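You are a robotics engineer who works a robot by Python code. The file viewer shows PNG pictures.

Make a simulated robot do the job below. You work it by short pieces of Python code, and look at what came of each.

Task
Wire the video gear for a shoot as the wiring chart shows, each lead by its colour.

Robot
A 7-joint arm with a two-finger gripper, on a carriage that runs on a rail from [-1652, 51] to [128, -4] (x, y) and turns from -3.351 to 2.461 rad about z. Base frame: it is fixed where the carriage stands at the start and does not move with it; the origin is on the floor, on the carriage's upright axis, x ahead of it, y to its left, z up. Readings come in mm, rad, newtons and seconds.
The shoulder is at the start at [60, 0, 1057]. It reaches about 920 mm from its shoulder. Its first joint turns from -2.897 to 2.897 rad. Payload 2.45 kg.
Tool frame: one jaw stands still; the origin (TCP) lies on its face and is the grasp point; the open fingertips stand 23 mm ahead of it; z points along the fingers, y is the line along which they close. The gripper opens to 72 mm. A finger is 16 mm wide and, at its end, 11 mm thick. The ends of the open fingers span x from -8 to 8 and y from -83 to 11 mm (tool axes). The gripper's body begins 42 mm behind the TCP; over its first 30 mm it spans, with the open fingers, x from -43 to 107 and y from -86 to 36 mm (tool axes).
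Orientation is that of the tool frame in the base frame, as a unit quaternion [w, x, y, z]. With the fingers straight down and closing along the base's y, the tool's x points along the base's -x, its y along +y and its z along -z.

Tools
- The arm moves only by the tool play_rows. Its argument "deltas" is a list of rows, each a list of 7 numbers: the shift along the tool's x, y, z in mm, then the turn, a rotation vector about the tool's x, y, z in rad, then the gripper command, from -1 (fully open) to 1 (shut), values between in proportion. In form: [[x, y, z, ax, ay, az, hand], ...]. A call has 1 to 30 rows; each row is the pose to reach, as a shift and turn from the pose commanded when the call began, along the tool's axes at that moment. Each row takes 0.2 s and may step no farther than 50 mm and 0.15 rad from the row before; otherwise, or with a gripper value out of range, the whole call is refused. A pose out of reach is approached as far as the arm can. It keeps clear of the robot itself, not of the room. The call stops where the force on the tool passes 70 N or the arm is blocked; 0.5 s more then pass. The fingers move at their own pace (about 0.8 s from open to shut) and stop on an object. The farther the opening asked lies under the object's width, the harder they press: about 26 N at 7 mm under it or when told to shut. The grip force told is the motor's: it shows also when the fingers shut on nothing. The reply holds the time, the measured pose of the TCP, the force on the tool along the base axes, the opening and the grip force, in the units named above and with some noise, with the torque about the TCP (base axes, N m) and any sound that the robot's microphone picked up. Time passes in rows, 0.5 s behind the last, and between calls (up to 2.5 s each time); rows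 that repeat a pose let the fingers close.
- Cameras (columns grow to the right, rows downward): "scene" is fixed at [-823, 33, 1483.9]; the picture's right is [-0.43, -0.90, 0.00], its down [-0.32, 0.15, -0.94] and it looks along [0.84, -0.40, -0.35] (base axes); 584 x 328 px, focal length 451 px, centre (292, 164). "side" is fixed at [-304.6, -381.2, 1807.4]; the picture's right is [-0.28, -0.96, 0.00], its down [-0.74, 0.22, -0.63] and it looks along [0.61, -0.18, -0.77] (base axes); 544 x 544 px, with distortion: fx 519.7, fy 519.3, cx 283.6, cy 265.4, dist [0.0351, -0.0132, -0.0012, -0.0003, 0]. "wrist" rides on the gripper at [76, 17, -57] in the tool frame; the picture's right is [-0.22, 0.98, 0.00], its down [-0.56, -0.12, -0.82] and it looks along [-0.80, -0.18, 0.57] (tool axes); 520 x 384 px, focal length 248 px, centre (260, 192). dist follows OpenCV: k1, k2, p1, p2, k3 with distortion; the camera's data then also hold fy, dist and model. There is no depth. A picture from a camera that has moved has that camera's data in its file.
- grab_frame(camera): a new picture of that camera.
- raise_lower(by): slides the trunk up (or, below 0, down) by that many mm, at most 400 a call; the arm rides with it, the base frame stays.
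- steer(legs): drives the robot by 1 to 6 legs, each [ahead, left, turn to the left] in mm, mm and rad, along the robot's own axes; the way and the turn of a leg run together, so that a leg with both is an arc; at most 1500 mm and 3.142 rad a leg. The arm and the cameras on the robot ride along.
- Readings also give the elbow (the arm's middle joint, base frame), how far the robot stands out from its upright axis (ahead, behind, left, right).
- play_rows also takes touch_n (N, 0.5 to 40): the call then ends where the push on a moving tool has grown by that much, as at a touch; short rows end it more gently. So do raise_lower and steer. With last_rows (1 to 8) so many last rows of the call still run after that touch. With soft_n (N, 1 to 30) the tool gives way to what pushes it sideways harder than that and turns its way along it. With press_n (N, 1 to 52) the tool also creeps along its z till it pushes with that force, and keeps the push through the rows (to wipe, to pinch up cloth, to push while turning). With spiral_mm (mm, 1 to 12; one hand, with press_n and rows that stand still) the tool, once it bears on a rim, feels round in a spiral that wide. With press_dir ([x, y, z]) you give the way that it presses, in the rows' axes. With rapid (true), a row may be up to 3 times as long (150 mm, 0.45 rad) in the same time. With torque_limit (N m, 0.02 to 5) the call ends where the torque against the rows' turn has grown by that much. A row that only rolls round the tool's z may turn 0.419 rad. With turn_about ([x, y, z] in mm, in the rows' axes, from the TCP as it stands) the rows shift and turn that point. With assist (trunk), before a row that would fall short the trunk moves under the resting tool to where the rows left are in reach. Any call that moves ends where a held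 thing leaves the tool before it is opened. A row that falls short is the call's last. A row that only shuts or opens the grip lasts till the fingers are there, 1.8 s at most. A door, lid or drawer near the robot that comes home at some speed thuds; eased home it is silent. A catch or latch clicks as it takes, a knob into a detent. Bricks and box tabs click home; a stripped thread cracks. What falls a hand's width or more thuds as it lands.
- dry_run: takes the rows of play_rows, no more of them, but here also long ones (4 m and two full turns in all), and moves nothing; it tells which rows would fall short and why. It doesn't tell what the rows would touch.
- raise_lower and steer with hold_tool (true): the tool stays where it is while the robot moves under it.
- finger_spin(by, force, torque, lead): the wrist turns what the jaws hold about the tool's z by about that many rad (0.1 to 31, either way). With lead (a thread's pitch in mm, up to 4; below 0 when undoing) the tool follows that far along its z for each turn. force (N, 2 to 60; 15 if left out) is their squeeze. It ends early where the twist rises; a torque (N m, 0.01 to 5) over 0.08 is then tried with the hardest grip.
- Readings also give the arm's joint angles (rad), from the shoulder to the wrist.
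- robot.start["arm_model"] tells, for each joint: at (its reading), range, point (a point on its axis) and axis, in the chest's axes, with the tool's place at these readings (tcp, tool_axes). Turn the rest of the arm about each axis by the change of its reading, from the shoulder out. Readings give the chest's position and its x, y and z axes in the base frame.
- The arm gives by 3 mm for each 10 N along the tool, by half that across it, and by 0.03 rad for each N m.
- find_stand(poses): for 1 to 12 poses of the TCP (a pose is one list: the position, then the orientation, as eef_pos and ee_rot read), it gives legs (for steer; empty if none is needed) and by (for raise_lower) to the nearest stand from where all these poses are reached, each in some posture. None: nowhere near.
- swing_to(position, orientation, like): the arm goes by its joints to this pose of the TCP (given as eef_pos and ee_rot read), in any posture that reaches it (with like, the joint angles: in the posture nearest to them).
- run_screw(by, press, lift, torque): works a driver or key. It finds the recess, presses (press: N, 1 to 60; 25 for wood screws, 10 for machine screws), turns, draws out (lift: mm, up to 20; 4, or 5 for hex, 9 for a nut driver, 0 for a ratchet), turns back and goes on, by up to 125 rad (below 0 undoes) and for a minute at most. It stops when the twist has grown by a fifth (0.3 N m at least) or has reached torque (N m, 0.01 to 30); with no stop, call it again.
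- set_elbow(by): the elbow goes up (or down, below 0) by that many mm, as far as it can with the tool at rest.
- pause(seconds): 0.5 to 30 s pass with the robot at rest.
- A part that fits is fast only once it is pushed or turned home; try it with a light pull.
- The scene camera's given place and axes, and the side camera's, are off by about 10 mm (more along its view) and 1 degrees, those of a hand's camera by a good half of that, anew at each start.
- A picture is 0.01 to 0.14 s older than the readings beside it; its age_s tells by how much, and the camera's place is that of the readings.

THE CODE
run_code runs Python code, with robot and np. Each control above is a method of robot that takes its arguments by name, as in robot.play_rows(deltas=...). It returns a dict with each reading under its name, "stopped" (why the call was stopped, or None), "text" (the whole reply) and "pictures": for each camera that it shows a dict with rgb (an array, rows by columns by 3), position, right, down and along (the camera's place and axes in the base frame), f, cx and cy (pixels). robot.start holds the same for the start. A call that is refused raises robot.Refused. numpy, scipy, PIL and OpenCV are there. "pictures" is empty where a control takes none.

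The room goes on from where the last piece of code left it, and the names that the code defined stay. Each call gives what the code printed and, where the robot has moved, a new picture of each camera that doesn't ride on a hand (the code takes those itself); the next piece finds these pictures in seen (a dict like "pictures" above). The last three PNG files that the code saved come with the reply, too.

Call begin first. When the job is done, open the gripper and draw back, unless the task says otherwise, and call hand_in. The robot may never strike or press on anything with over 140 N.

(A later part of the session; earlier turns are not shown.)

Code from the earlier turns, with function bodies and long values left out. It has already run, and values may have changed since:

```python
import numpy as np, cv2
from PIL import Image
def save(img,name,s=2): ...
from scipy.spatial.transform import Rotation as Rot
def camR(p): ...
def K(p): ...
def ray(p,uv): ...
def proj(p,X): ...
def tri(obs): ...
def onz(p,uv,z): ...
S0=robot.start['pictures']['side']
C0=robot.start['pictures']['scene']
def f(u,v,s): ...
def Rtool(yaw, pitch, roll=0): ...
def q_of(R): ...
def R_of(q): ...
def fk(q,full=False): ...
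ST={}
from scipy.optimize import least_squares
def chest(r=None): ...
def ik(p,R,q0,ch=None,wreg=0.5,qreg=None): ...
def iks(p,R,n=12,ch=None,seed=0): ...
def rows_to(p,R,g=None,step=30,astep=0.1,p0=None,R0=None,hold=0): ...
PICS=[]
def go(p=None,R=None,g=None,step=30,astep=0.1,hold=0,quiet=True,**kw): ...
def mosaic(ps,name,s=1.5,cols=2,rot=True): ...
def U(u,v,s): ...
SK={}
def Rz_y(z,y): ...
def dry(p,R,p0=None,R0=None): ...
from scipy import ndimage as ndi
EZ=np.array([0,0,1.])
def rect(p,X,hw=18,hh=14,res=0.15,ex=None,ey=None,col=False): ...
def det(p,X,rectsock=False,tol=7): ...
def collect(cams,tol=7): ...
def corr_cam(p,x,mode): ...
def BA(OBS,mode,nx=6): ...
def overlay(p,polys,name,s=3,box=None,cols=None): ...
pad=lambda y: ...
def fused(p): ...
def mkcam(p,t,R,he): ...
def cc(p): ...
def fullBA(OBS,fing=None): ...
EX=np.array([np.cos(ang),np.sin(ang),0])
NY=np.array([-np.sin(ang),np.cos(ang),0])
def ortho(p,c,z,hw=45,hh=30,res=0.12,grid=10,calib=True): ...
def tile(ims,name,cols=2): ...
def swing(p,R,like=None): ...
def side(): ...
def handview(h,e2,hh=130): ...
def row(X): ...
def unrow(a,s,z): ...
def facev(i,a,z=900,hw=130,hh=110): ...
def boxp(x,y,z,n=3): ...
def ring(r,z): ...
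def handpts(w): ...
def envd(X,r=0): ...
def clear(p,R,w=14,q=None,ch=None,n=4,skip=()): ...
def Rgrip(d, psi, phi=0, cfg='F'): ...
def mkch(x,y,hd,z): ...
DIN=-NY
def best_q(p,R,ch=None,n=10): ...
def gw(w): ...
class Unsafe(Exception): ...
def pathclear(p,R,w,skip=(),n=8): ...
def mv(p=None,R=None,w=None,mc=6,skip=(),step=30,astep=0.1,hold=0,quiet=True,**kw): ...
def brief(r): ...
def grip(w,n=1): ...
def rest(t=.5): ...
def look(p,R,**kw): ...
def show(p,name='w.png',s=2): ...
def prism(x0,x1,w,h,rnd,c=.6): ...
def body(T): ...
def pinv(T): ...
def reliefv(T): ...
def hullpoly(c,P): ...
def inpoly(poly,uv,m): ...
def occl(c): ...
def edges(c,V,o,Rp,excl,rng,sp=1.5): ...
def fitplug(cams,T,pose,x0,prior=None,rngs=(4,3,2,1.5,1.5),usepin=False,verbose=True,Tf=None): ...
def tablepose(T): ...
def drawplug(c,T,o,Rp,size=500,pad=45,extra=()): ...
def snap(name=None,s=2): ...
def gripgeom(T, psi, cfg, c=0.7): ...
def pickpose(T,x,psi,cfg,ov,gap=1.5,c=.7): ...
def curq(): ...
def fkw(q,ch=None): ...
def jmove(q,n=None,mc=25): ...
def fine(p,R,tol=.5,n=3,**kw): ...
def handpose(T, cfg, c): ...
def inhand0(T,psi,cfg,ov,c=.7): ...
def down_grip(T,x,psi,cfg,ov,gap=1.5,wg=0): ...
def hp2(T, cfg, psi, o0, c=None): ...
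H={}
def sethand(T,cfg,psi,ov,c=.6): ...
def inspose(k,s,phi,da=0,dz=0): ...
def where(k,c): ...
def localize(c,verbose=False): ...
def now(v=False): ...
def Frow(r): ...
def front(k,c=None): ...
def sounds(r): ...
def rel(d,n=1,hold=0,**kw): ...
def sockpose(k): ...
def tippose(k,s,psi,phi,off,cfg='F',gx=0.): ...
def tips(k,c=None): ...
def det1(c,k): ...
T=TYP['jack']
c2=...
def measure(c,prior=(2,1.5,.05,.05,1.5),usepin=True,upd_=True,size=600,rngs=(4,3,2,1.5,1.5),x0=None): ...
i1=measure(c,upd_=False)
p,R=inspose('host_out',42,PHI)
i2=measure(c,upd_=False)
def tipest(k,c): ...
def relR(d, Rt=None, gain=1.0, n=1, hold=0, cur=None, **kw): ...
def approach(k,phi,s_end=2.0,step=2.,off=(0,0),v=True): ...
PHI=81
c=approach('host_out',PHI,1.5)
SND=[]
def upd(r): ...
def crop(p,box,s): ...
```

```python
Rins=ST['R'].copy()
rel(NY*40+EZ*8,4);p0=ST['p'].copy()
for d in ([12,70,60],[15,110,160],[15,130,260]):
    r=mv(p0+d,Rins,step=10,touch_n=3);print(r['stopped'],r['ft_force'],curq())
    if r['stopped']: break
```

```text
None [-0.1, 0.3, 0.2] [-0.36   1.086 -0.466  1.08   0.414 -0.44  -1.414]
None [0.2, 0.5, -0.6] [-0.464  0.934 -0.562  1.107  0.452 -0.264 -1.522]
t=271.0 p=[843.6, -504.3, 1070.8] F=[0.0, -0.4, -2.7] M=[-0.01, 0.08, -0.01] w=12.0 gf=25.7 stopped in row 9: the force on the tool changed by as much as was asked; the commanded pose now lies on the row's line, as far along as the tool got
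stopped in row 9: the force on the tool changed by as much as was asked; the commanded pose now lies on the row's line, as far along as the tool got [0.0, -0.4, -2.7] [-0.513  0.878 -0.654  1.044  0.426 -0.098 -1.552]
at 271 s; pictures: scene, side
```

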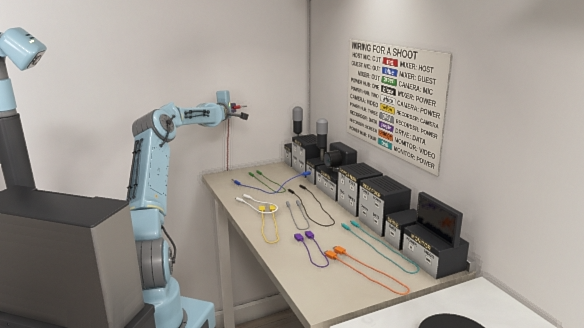

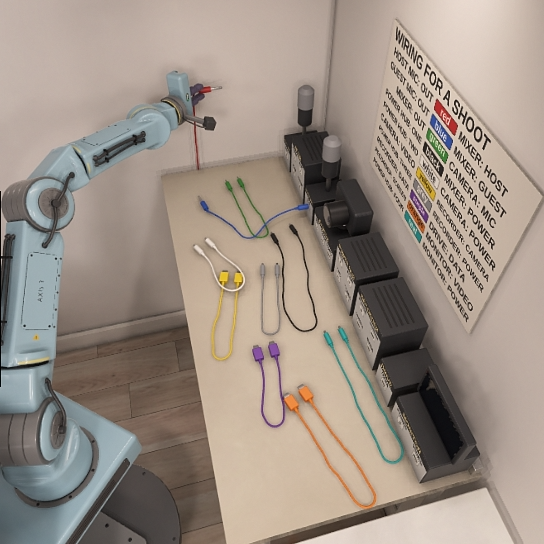

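```python
r=rel([0,0,-15],3);print(r['ft_force'])
def vline(c,uvs):
    ds=[ray(c,uv)[1] for uv in uvs];d=np.mean([x[:2]/np.linalg.norm(x[:2]) for x in ds],0);print(np.degrees([np.arctan2(x[1],x[0]) for x in ds]));return c['position'][:2],d/np.linalg.norm(d)
Image.fromarray(np.hstack([crop({'rgb':np.ascontiguousarray(PICS[i]['rgb'][::-1,::-1])},(80,0,200,120),6) for i in (6,7)])).save('a.png')
# calibrate the side camera on known points
pts3=[unrow(880,365,800),unrow(878,0,800)]
c=now();show(c)
Image.fromarray(crop(side(),(130,40,350,260),5)).save('b.png')
```

```text
[-0.2, -0.9, -0.1]
at 273 s; pictures: scene, side, a.png, w.png, b.png
```

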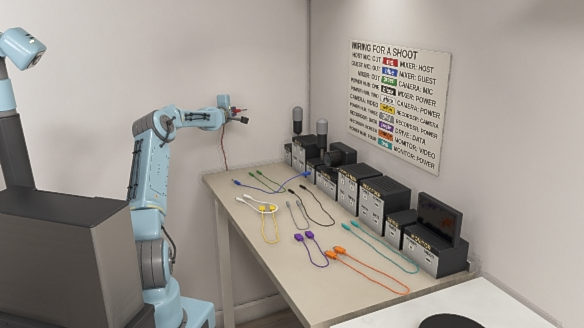

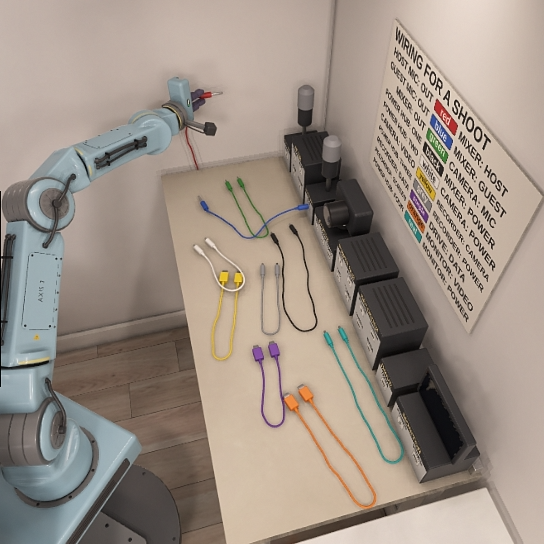

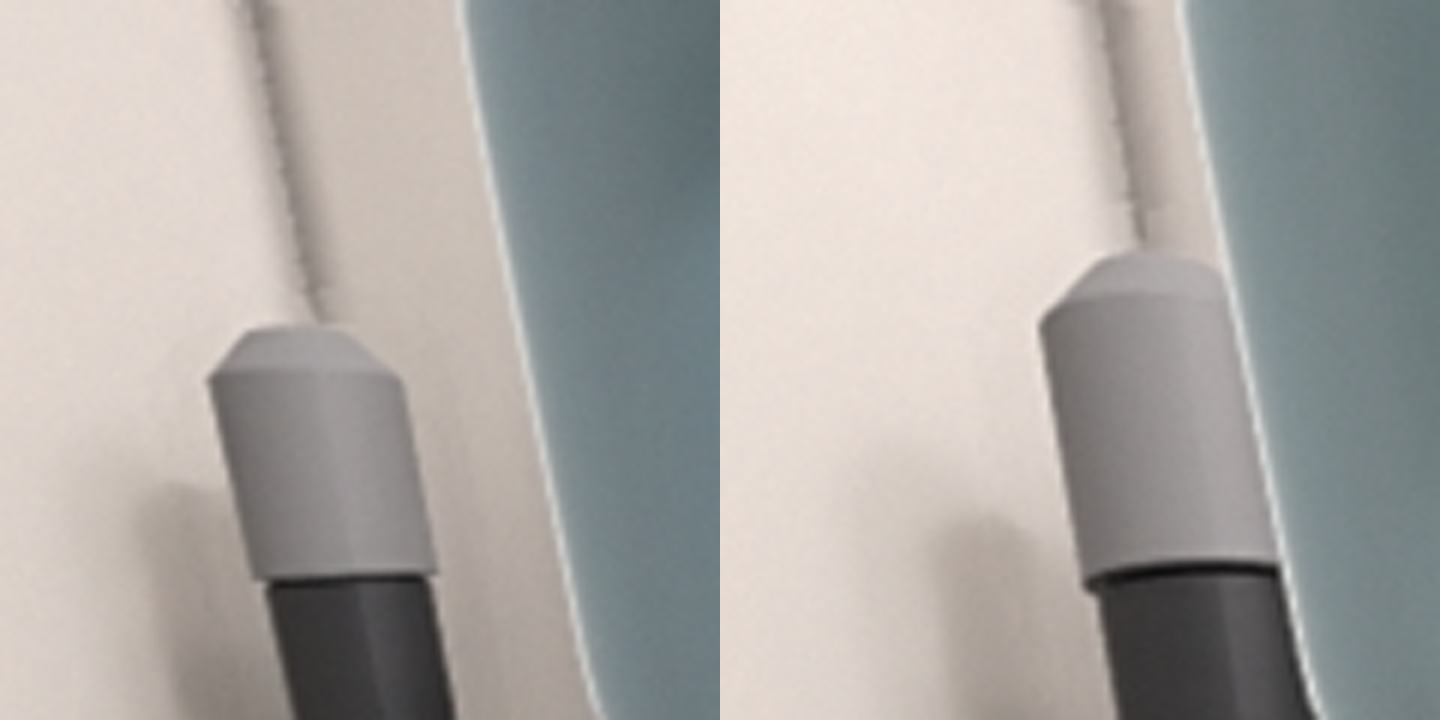

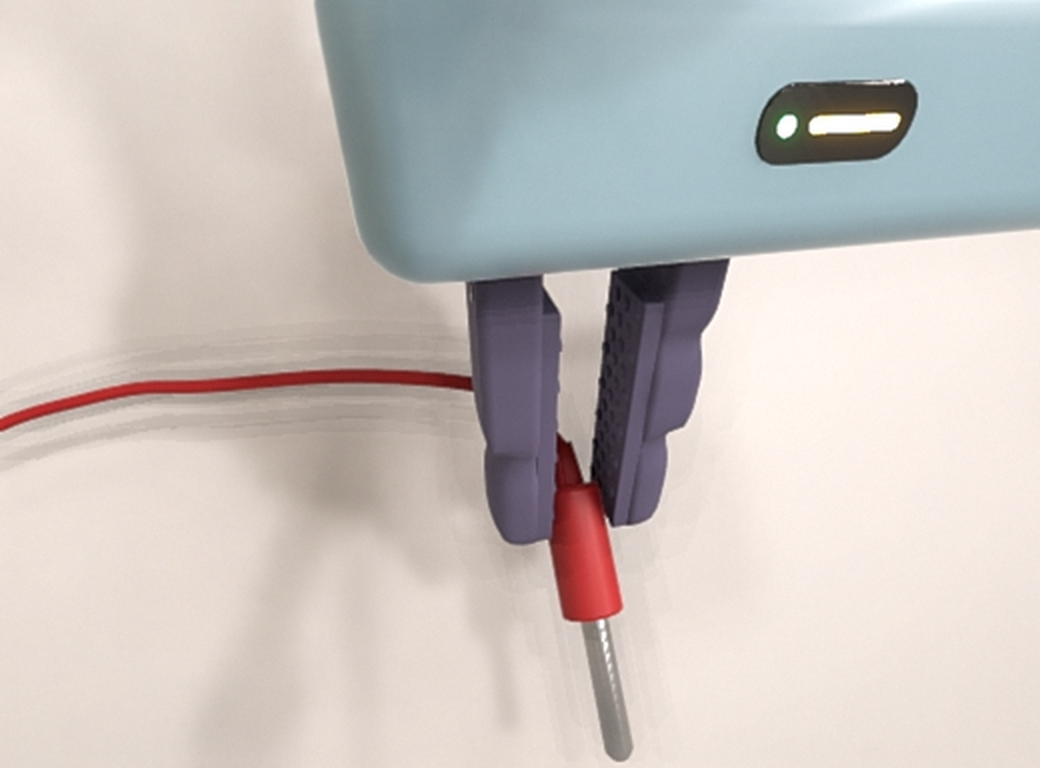

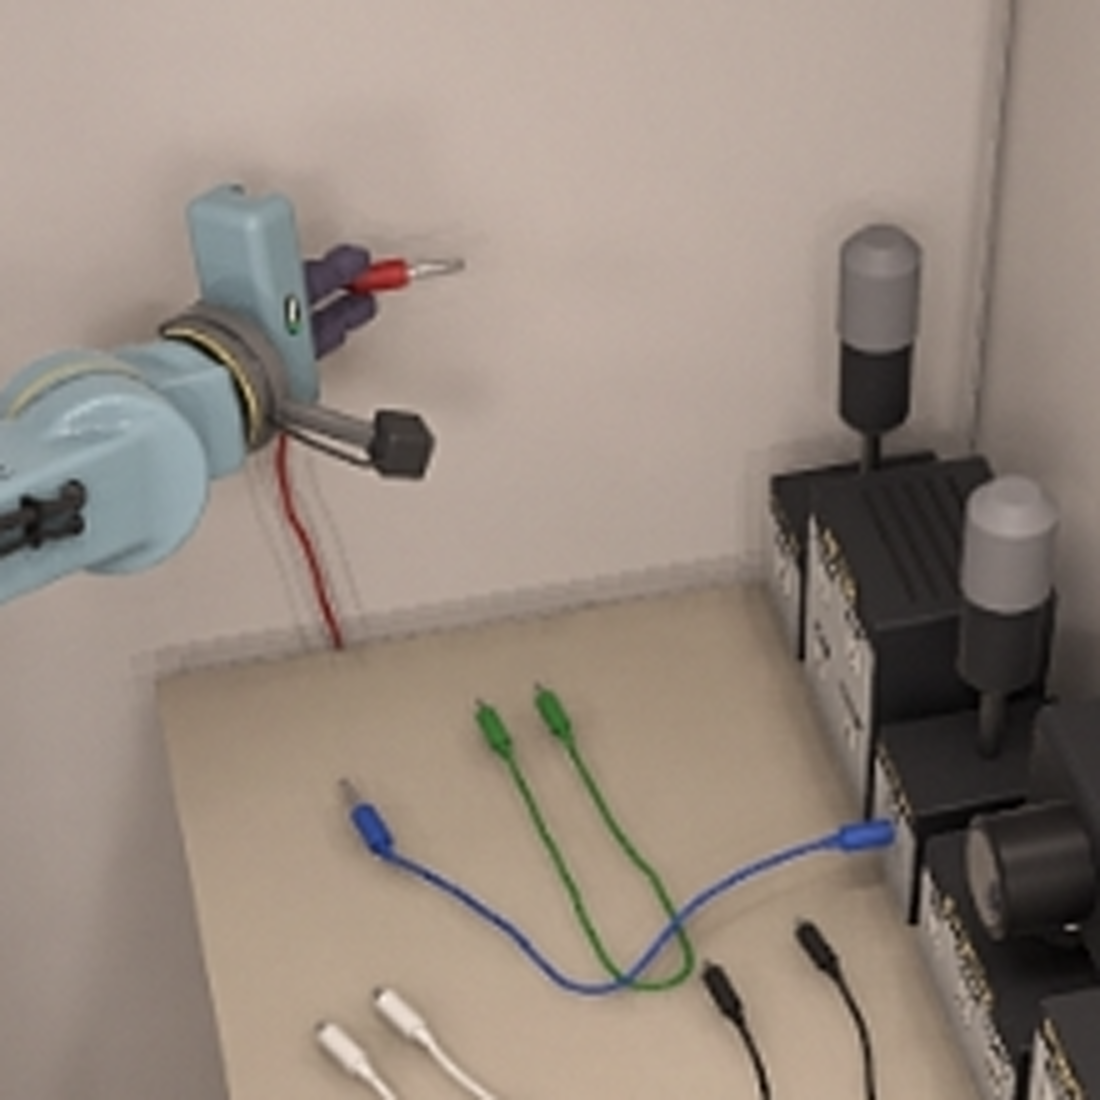

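```python
p0=ST['p'].copy()
for d in ([3,10,-45],[5,90,-40],[8,190,-30]):
    r=mv(p0+d,Rins,step=10,touch_n=2);print(r['stopped'],r['ft_force'],r['gripper_width'],curq())
    if r['stopped']: break
c=now();show(c)
```

```text
None [-0.3, -0.1, -0.6] 12.0 [-0.543  0.922 -0.639  1.159  0.464 -0.271 -1.485]
None [0.2, -0.5, -0.7] 12.0 [-0.782  0.874 -0.808  1.339  0.599 -0.297 -1.491]
None [-0.5, -0.8, -1.0] 12.0 [-1.093  0.904 -1.056  1.463  0.826 -0.232 -1.578]
at 284 s; pictures: scene, side, w.png
```

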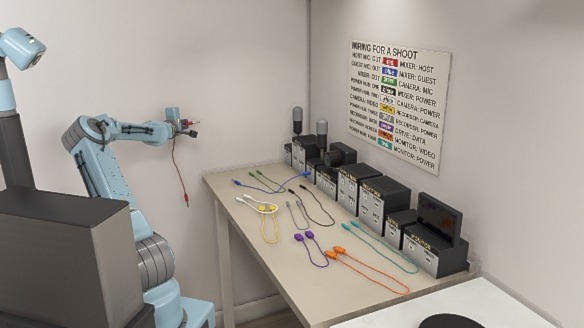

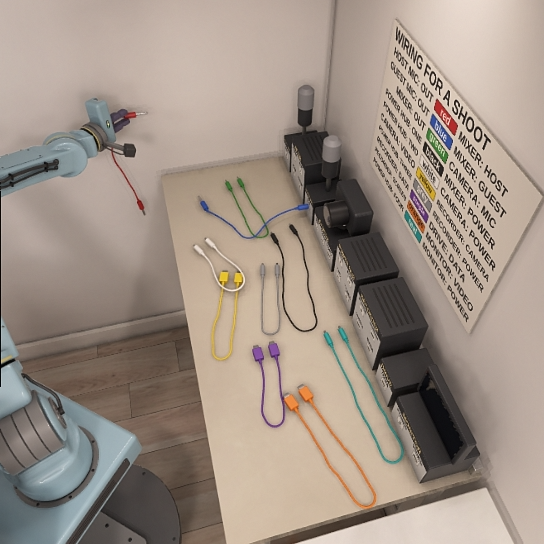

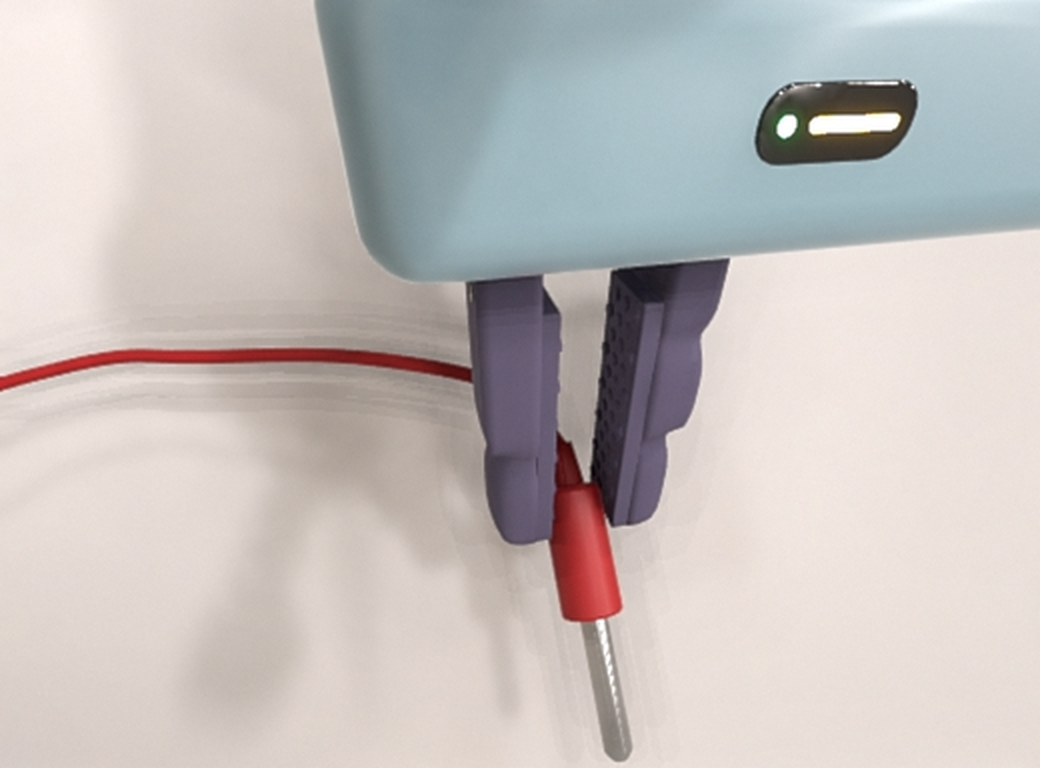

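```python
def blob(p,uv,col,r=7):
    im=p['rgb'].astype(float);x,y=int(round(uv[0])),int(round(uv[1]));P=im[y-r:y+r+1,x-r:x+r+1];ch=P/(P.sum(2,keepdims=True)+1);cn=np.array(col)/sum(col)
    w=np.clip(1-np.linalg.norm(ch-cn,axis=2)/.2,0,1);w=ndi.grey_opening(w,size=(3,3));yy,xx=np.mgrid[-r:r+1,-r:r+1];return np.array([x+(w*xx).sum()/w.sum(),y+(w*yy).sum()/w.sum()])
held=c['tp']+c['tR']@(H['o']-H['R'][:,0]*14)
P3=np.array([[819.1,-411.8,806.7],[820.4,-447.3,806.7],[735.4,-511.3,806.7],[245,-495.5,804.5],[242,-692,806],[461,-600,806],unrow(880,365,800),unrow(620.8,14,839.8),held])
su=np.array([f(443,473,2.5),f(475,465,2.5),f(545,506,2.5),f(645,884,2.5),f(857,838,2.5),f(693,679,2.5),f(403,437,2.5),(303,206.5),(130.5,115.5)])
P3c=np.array([[820.4,-447.3,806.7],[735.4,-511.3,806.7],[245,-495.5,804.5],[242,-692,806],[461,-600,806],unrow(620.8,14,839.8),held,SK['mon_video'],SK['drive_data'],SK['rec_data']])
cu=np.array([f(561,442,2.5),f(616,452,2.5),f(747,592,2.5),f(889,560,2.5),f(746,509,2.5),(306.5,173),(189.5,122.5),f(1071,650,2.5),f(981,581,2.5),f(939,552,2.5)])
def calfix(p,P,uv):
    def mk(v):
        q=dict(p);Rc=Rot.from_rotvec(v[3:]*1e-3).as_matrix()@camR(p).T;q['position']=p['position']+v[:3];q['right'],q['down'],q['along']=Rc.T;return q
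    s=least_squares(lambda v:np.r_[((proj(mk(v),P)-uv)/.7).ravel(),v/[15,15,15,18,18,18]],np.zeros(6),loss='soft_l1');print(s.x,np.abs(s.fun[:-6]).reshape(-1,2).max(1)*.7);return mk(s.x)
SC=calfix(S0,P3,su);CC_=calfix(C0,P3c,cu)
def sidec(p=None): q=dict(SC);q['rgb']=(p or side())['rgb'];return q
def scenec(): q=dict(CC_);q['rgb']=robot.grab_frame(camera='scene')['pictures']['scene']['rgb'];return q
a,b=sidec(),scenec()
X,e=tri([(a,blob(a,(141,204),(170,35,40))),(b,blob(b,(186,199),(170,35,40)))]);print(X,e,held,X-held)
i1=measure(c,upd_=False);measure(c,prior=(2,1.5,.05,5,1.5),upd_=False);measure(localize(cc(PICS[-3])),prior=(2,1.5,.05,5,1.5),upd_=False);tile([i1],'a.png',1)
```

```text
[-1.588 -0.363 10.143 -5.945 11.531 -0.948] [0.277 0.276 0.391 1.861 0.514 1.163 1.74  0.52  0.836]
[  4.213   2.434 -14.608   2.362 -14.087  -4.472] [0.433 0.309 0.644 0.368 0.597 0.493 0.365 0.412 0.687 0.228]
code57:4: RuntimeWarning: invalid value encountered in scalar divide
  w=np.clip(1-np.linalg.norm(ch-cn,axis=2)/.2,0,1);w=ndi.grey_opening(w,size=(3,3));yy,xx=np.mgrid[-r:r+1,-r:r+1];return np.array([x+(w*xx).sum()/w.sum(),y+(w*yy).sum()/w.sum()])
[nan nan nan] [nan, nan] [ 868.846 -337.203 1030.073] [nan nan nan]
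fit [ 0.525 -0.393  0.003  0.199  1.153] n 169 med px 0.16
fit [ 0.552 -0.398  0.004  1.995  1.597] n 171 med px 0.16
fit [ 0.577 -0.198  0.003  0.509  0.831] n 170 med px 0.17
at 286 s; pictures: a.png
```

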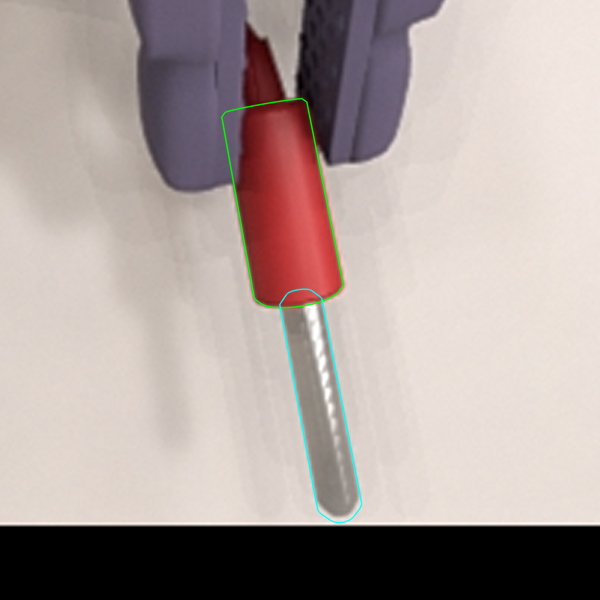

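```python
X,e=tri([(a,(141,204)),(b,(186,199))]);print(X,e,X-held);offh=X-ST['p']
Xt,e=tri([(a,(144,214)),(b,(188,208))]);print(Xt,e);offt=Xt-ST['p']
tgt=np.array([655,-415,830.]);ph=tgt-offt;print(ph,dry(ph,Rins))
mv([800,-290,ph[2]],Rins,step=12);mv(ph,Rins,step=12);rest(2);print(curq())
Image.fromarray(np.hstack([crop(side(),(100,40,340,280),3),crop(scenec(),(140,40,380,280),3)])).save('a.png')
```

```text
[ 891.279 -300.841  707.428] [0.9, 0.9] [  22.432   36.362 -322.644]
[ 884.746 -302.802  669.742] [2.4, 2.4]
[ 621.454 -423.498 1187.158] True
[-0.766  0.18  -0.757  1.791  0.276 -0.262 -1.681]
at 297 s; pictures: scene, side, a.png
```

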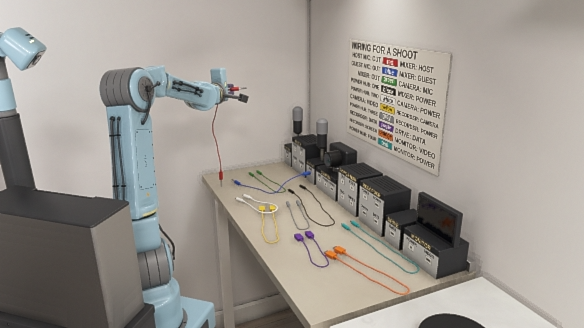

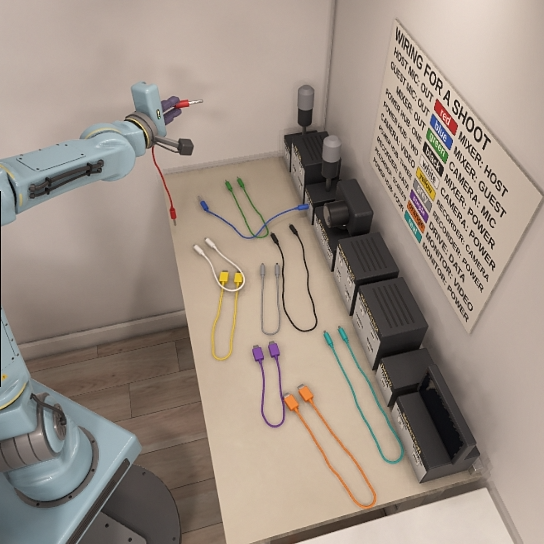

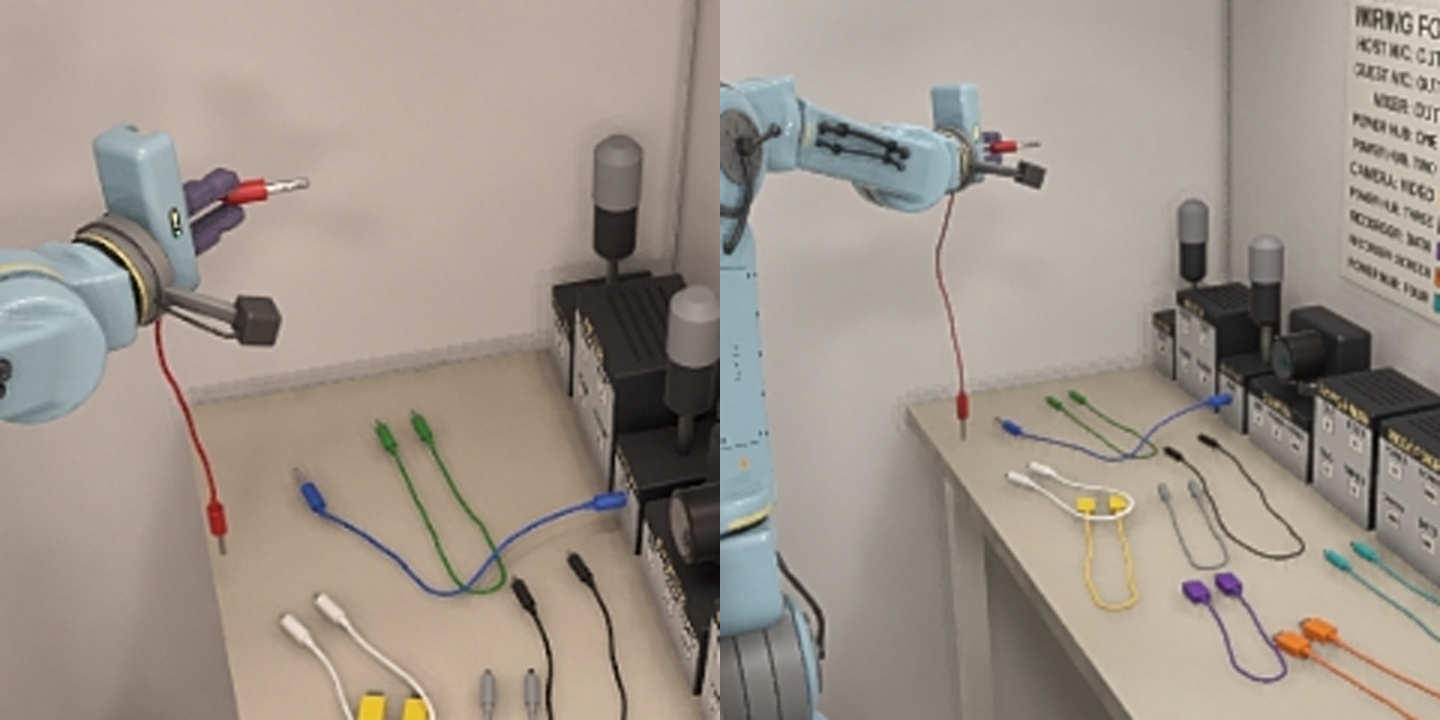

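```python
Xt,e=tri([(sidec(),(174,224.3)),(scenec(),(221,186))]);print(Xt,e)
tipT=np.array([662,-422,803.]);ph=ST['p']+tipT-Xt;mv(ph+[0,0,15],Rins,step=8);rest(1.5)
pend,_=inspose('host_out',60,PHI,0,20);v0=ph-tipT;v1=pend-tipT;print(v0,v1,np.linalg.norm(v0),np.linalg.norm(v1))
ims=[]
for t in (0.12,.25,.5,.75):
    u=np.sin((1-t)*1.4)*v0/np.linalg.norm(v0)+np.sin(t*1.4)*v1/np.linalg.norm(v1);u/=np.linalg.norm(u)
    L_=np.linalg.norm(v0)*(1-t)+np.linalg.norm(v1)*t-8*min(t/.25,1)*(1-t)
    r=mv(tipT+u*L_,Rins,step=10);ims.append(crop(side(),(120,60,340,280),3))
tile(ims,'a.png');print(curq())
```

```text
[ 651.436 -382.633  839.542] [1.3, 1.3]
[-33.136 -42.967 348.058] [ 164.559 -217.611   53.55 ] 352.2620552458444 278.0321655466738
[-0.185  1.072 -0.398  0.915  0.031 -0.297 -1.208]
at 310 s; pictures: scene, side, a.png
```

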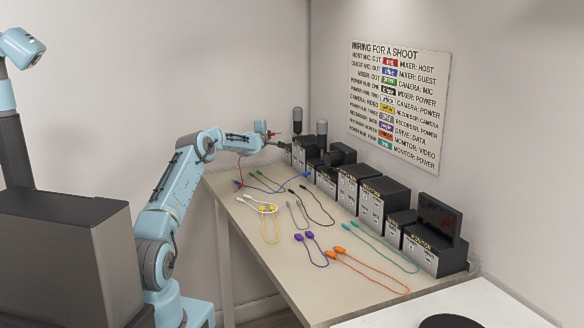

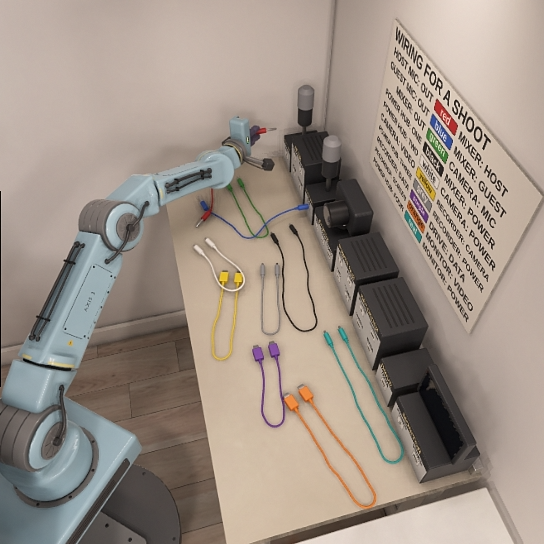

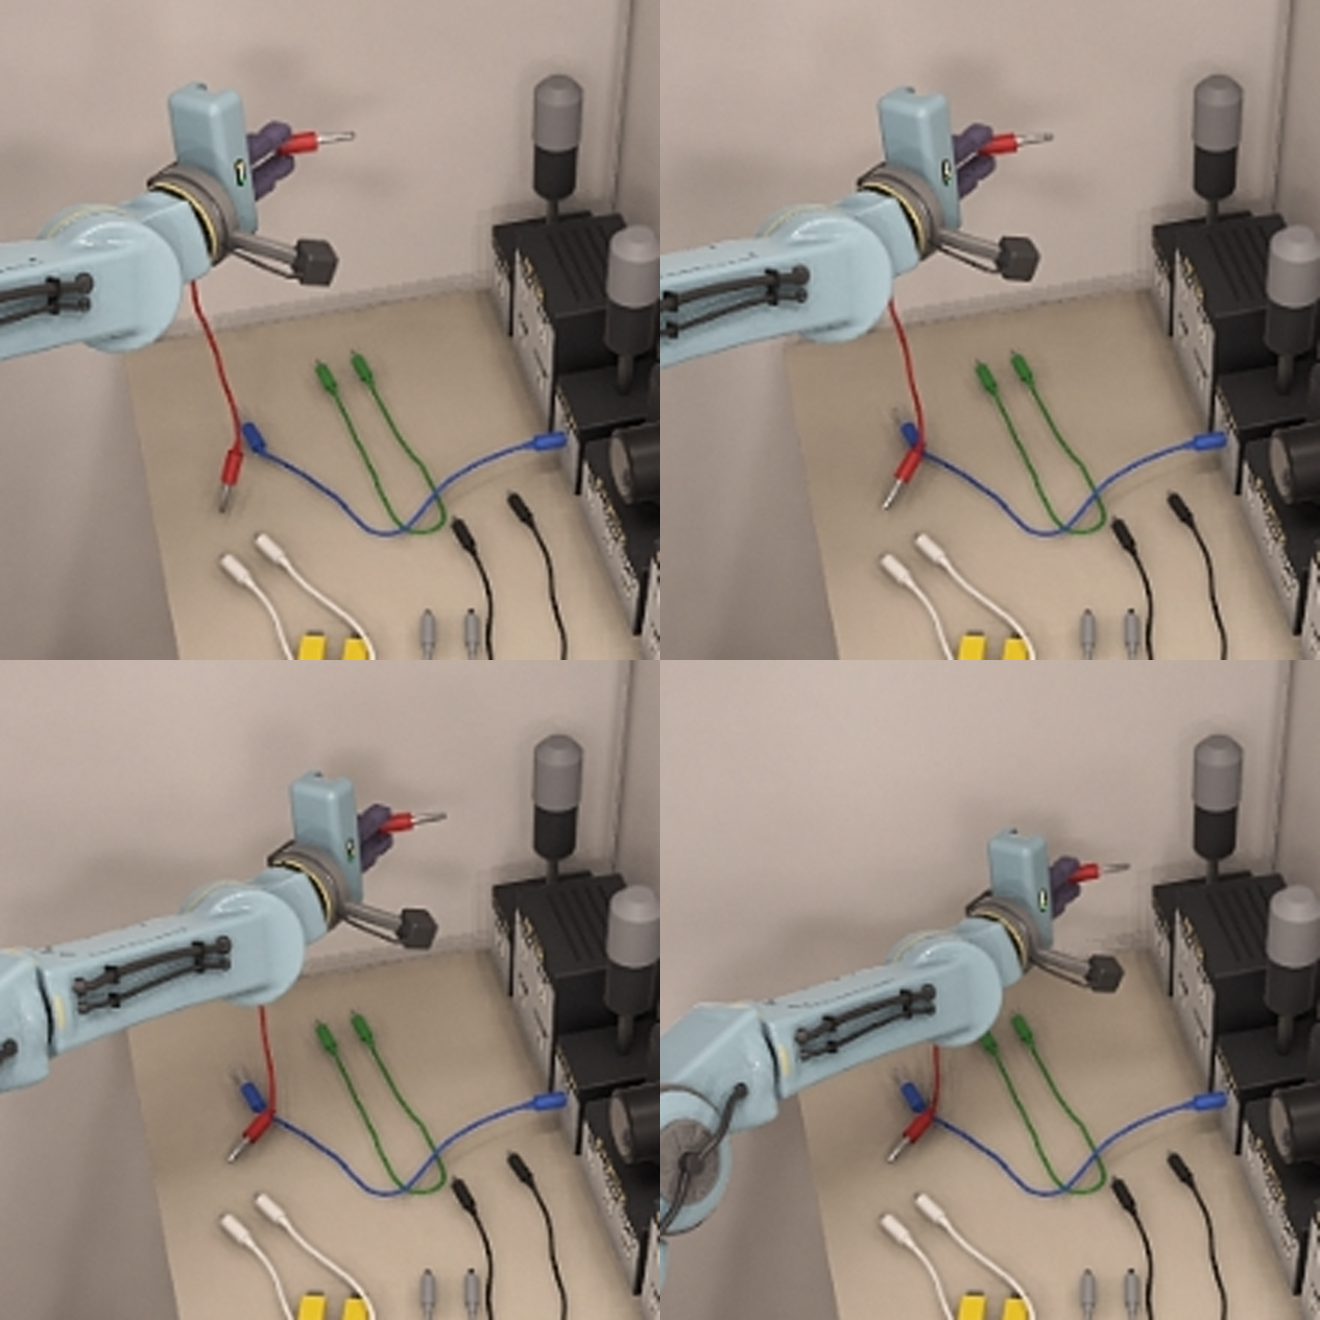

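```python
p,R=inspose('host_out',60,PHI,0,20);mv(p,R,step=10);c=now();i1=measure(c);measure(c,prior=(2,1.5,.05,5,1.5),upd_=False)
p,R=inspose('host_out',42,PHI,0,1);r=mv(p,R,step=4,mc=5);brief(r)
c=approach('host_out',PHI,1.5);show(c);print(curq(),clear(c['tp'],c['tR'],13,curq()));print(Frow(rest()))
i2=measure(c,upd_=False);tile([i1,i2],'a.png')
```

```text
fit [ 0.563 -0.462  0.003  0.199  0.784] n 169 med px 0.16
fit [ 0.588 -0.465  0.006  1.959  1.212] n 172 med px 0.15
t=313.8 p=[825.4, -658.5, 837.1] F=[0.2, 0.4, 0.4] M=[0.01, 0.02, 0.0] w=12.0 gf=26.0
  appr [ 0.469 11.337  0.601] [ 0.021 -0.014 -0.108]
  appr [ 0.731 10.187  0.992] [-0.042 -0.039 -0.042]
  appr [-0.798  8.522  0.453] [-0.023 -0.007 -0.035]
  appr [0.222 6.719 0.89 ] [-0.045 -0.018 -0.026]
  appr [-1.764  4.887 -0.501] [-0.001 -0.037 -0.066]
  appr [0.314 1.85  0.195] [ 0.077  0.002 -0.061]
[-0.119  1.414 -0.468  0.508  0.171 -0.215 -1.265] [(8.3, 'wrist', 'table'), (12.3, 'flange', 'table'), (12.4, 'palm', 'table'), (12.5, 'fore', 'table')]
[-0.209 -0.026 -0.37 ]
fit [ 0.57  -0.483  0.006  0.199  0.738] n 169 med px 0.14
at 318 s; pictures: scene, side, w.png, a.png
```

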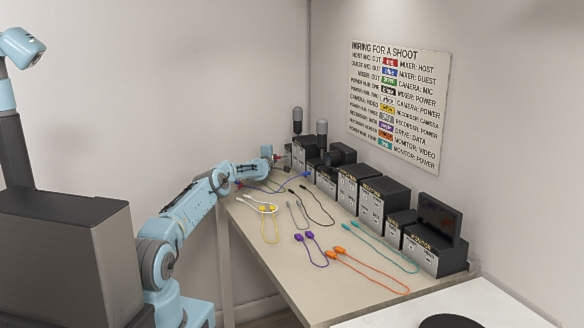

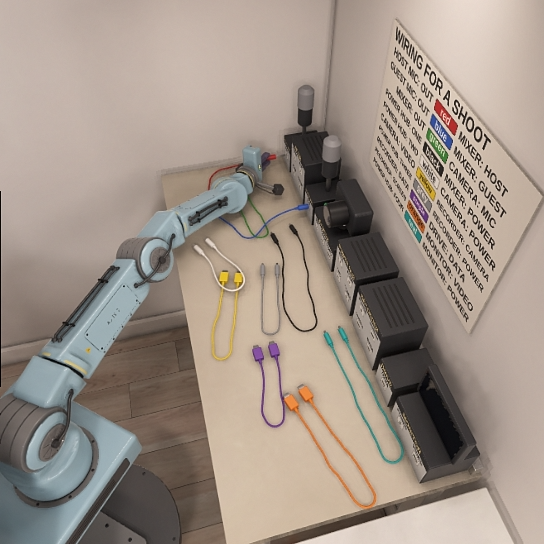

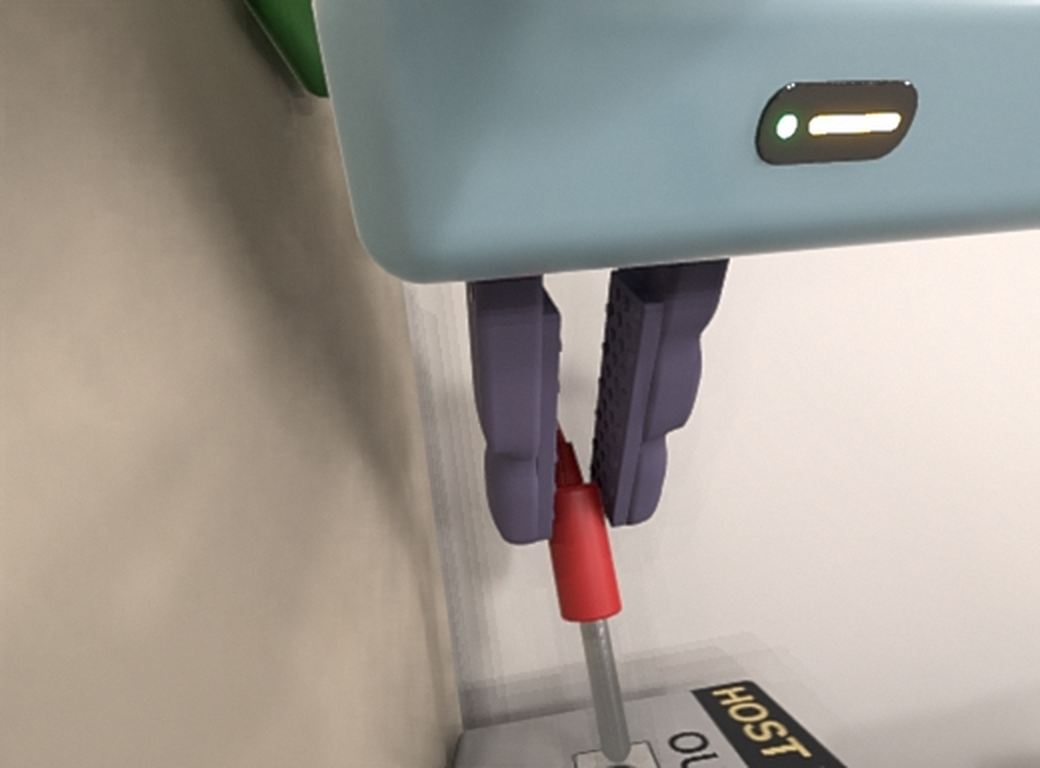

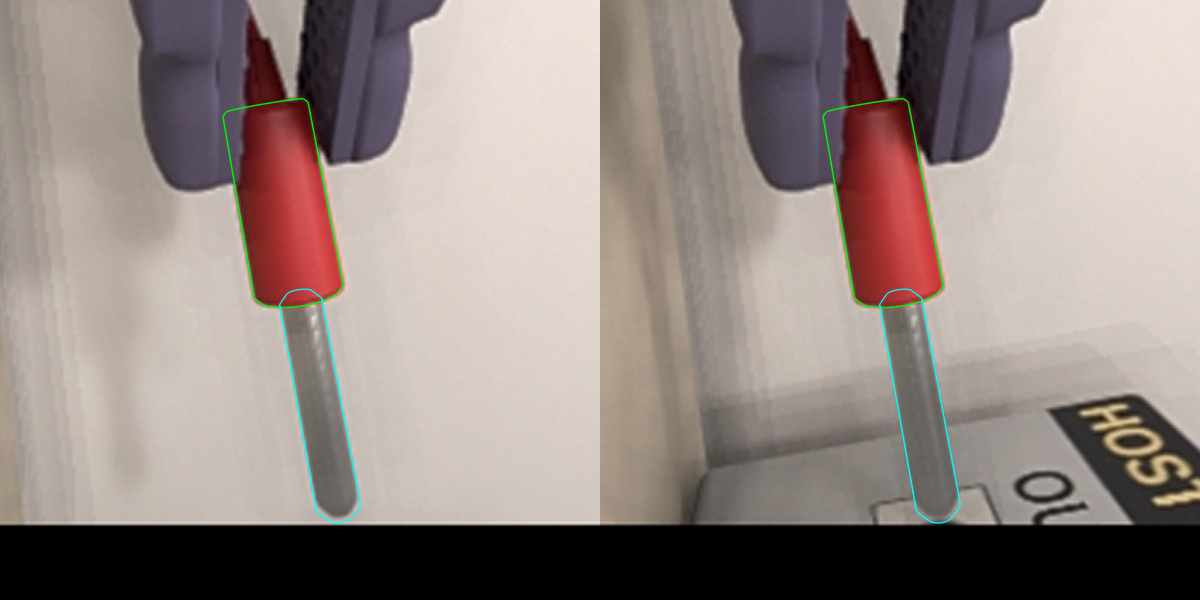

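```python
ims=[]
for i in range(16):
    r=rel(DIN*1,1,2);F=Frow(r);c=now();e=tipest('host_out',c)
    print(e,F,'q4',curq()[3],r['gripper_width'],sounds(r))
    if i%2==0: ims.append(crop({'rgb':np.ascontiguousarray(c['rgb'][::-1,::-1])},(240,230,360,384),3))
    if np.linalg.norm(F)>7 or r['stopped'] or curq()[3]<.2: break
tile(ims,'a.png',4);show(c)
```

```text
[0.648 1.75  0.932] [0.014 0.511 0.02 ] q4 0.503 12.0 []
[1.096 0.284 1.262] [ 0.156 -0.185 -0.48 ] q4 0.489 12.0 []
[ 0.477 -0.041  0.022] [ 0.058  0.052 -0.42 ] q4 0.482 12.0 []
[ 1.258 -1.433 -0.251] [-0.18  -0.006  0.03 ] q4 0.456 12.0 []
[ 1.258 -1.431 -0.037] [ 0.03  -0.009 -0.2  ] q4 0.456 12.0 []
[ 0.98  -3.301  0.472] [-0.304  0.111 -0.25 ] q4 0.421 12.0 []
[ 1.099 -4.47  -0.388] [ 0.046 -0.209 -0.63 ] q4 0.412 12.0 []
[ 1.238 -3.952  0.191] [-0.234  0.133 -0.11 ] q4 0.391 12.0 []
[ 0.978 -5.609  0.618] [ 0.203 -0.084 -0.53 ] q4 0.38 12.0 []
[ 1.329 -7.448  0.051] [ 0.104  0.203 -0.11 ] q4 0.333 12.0 []
[ 1.521 -7.747  0.208] [-0.03  -0.331 -0.13 ] q4 0.318 12.0 []
[ 1.414 -7.758 -0.003] [0.045 0.161 0.01 ] q4 0.319 12.0 []
[ 0.915 -9.472 -0.407] [ 0.206 -0.204 -0.04 ] q4 0.246 12.4 []
[ 0.38  -9.552  0.212] [ 0.125 -0.476  0.25 ] q4 0.229 12.4 []
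[ 0.284 -9.76   0.158] [1.121 0.324 0.32 ] q4 0.215 12.4 []
[  0.588 -10.576  -0.193] [1.064 0.873 0.38 ] q4 0.209 12.4 []
at 330 s; pictures: scene, side, a.png, w.png
```

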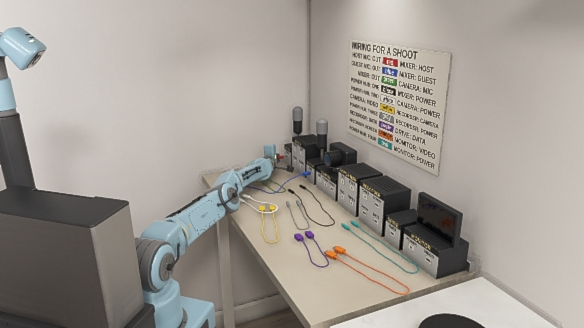

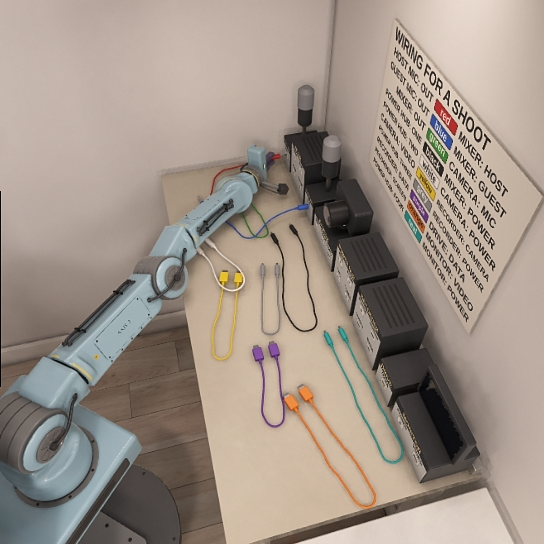

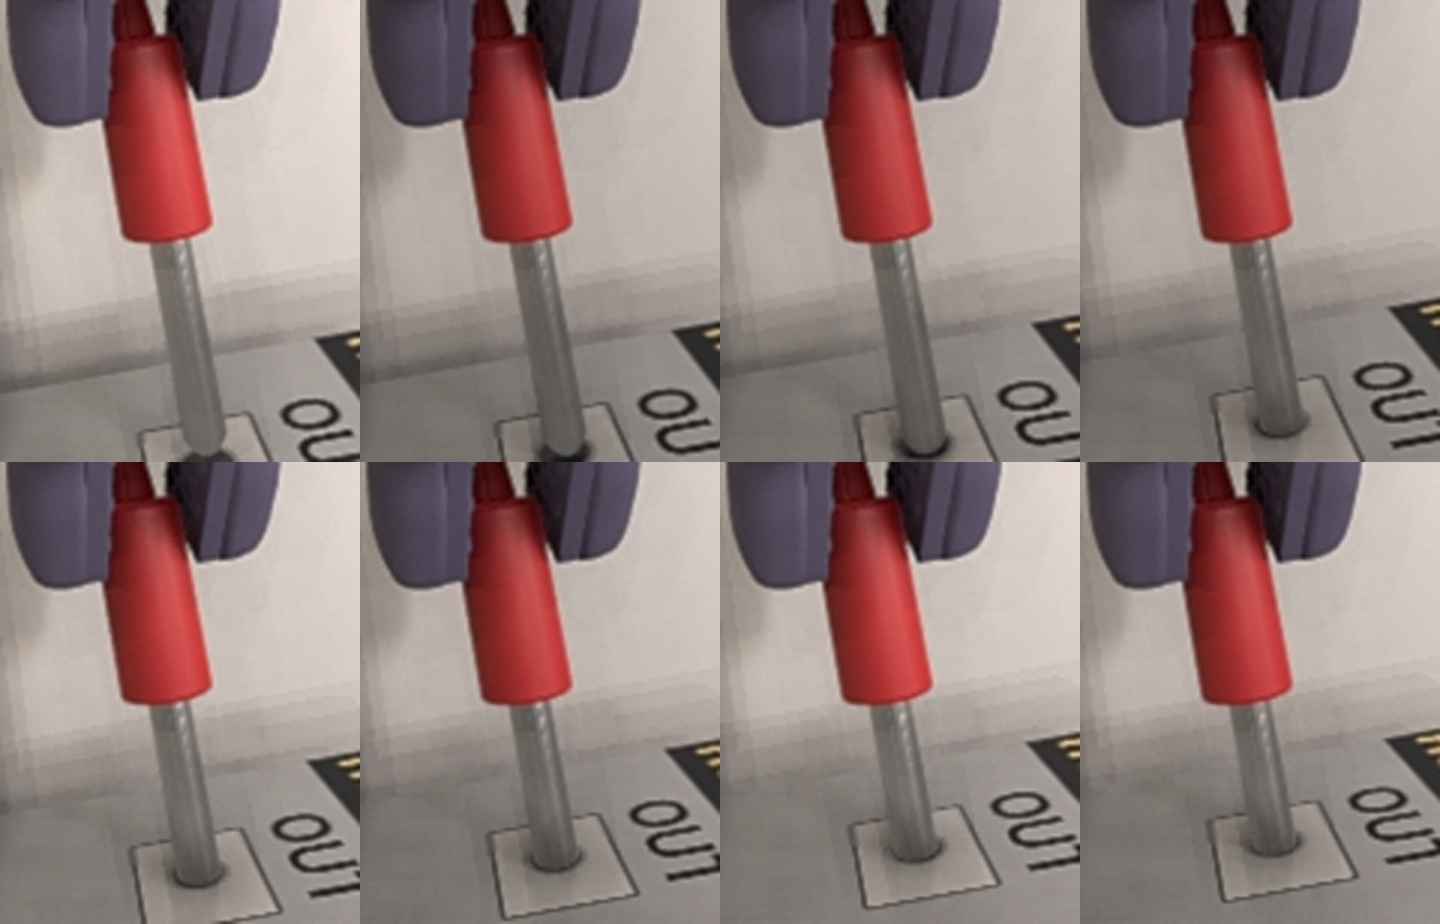

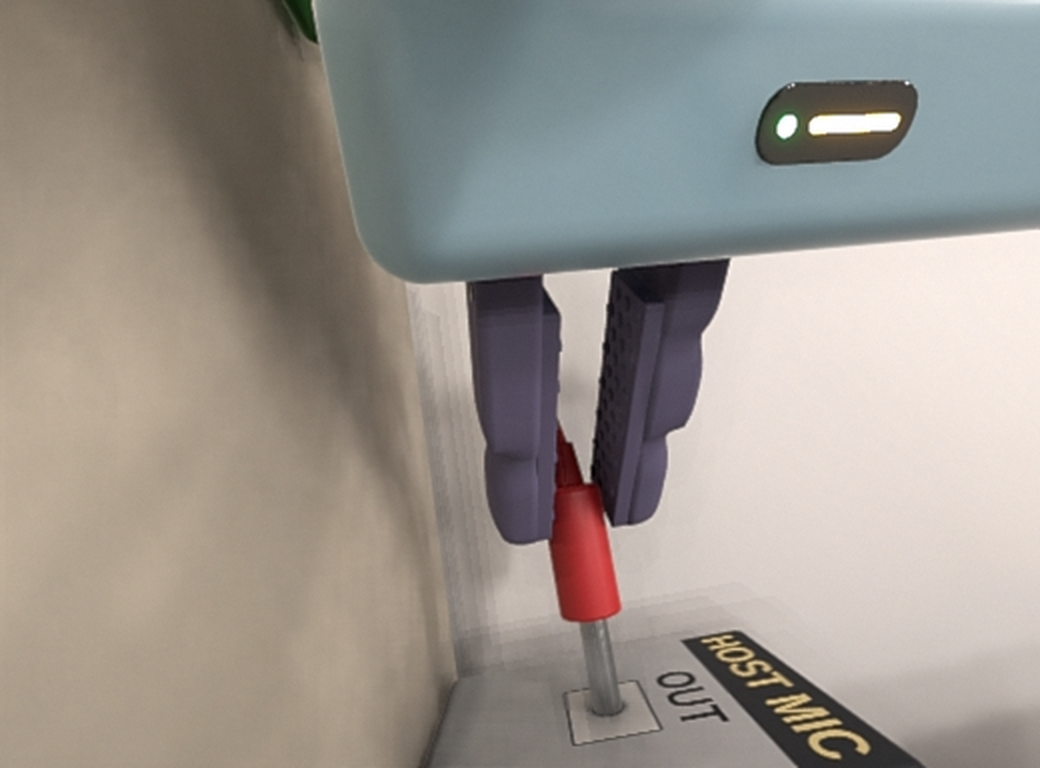

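```python
def seat(k,T,c,s0,size=500,pad=45,v=True):
    xs=fitplug([c],T,sockpose(k),[s0,0,0,0,0],prior=[6,4,4,.5,.5],usepin=False,verbose=v);return xs,drawplug(c,T,*sockpose(k)(xs),size=size,pad=pad)
grip(19);c=now();xs,i1=seat('host_out',T,c,20)
rel([0,0,-2]+NY*2,2);c=now();xs,i2=seat('host_out',T,c,20);print(tips('host_out',c),curq())
rel(NY*5,3);c=now();xs,i3=seat('host_out',T,c,20);print(tips('host_out',c),curq(),Frow(rest()))
tile([i1,i2,i3],'a.png',3)
```

```text
fit [20.176  0.341 -7.455  0.022 -0.487] n 89 med px 0.07
fit [20.198 -0.239 -7.561  0.014 -0.338] n 92 med px 0.06
[ 1.052 43.709 -6.354] [-0.045  1.55  -0.55   0.176  0.169 -0.012 -1.283]
fit [20.408 -0.46  -5.242 -0.053 -0.239] n 100 med px 0.08
[ 0.21  48.279 -5.543] [-0.084  1.452 -0.454  0.387  0.127 -0.136 -1.276] [ 0.14   0.004 -0.31 ]
at 334 s; pictures: scene, side, a.png
```

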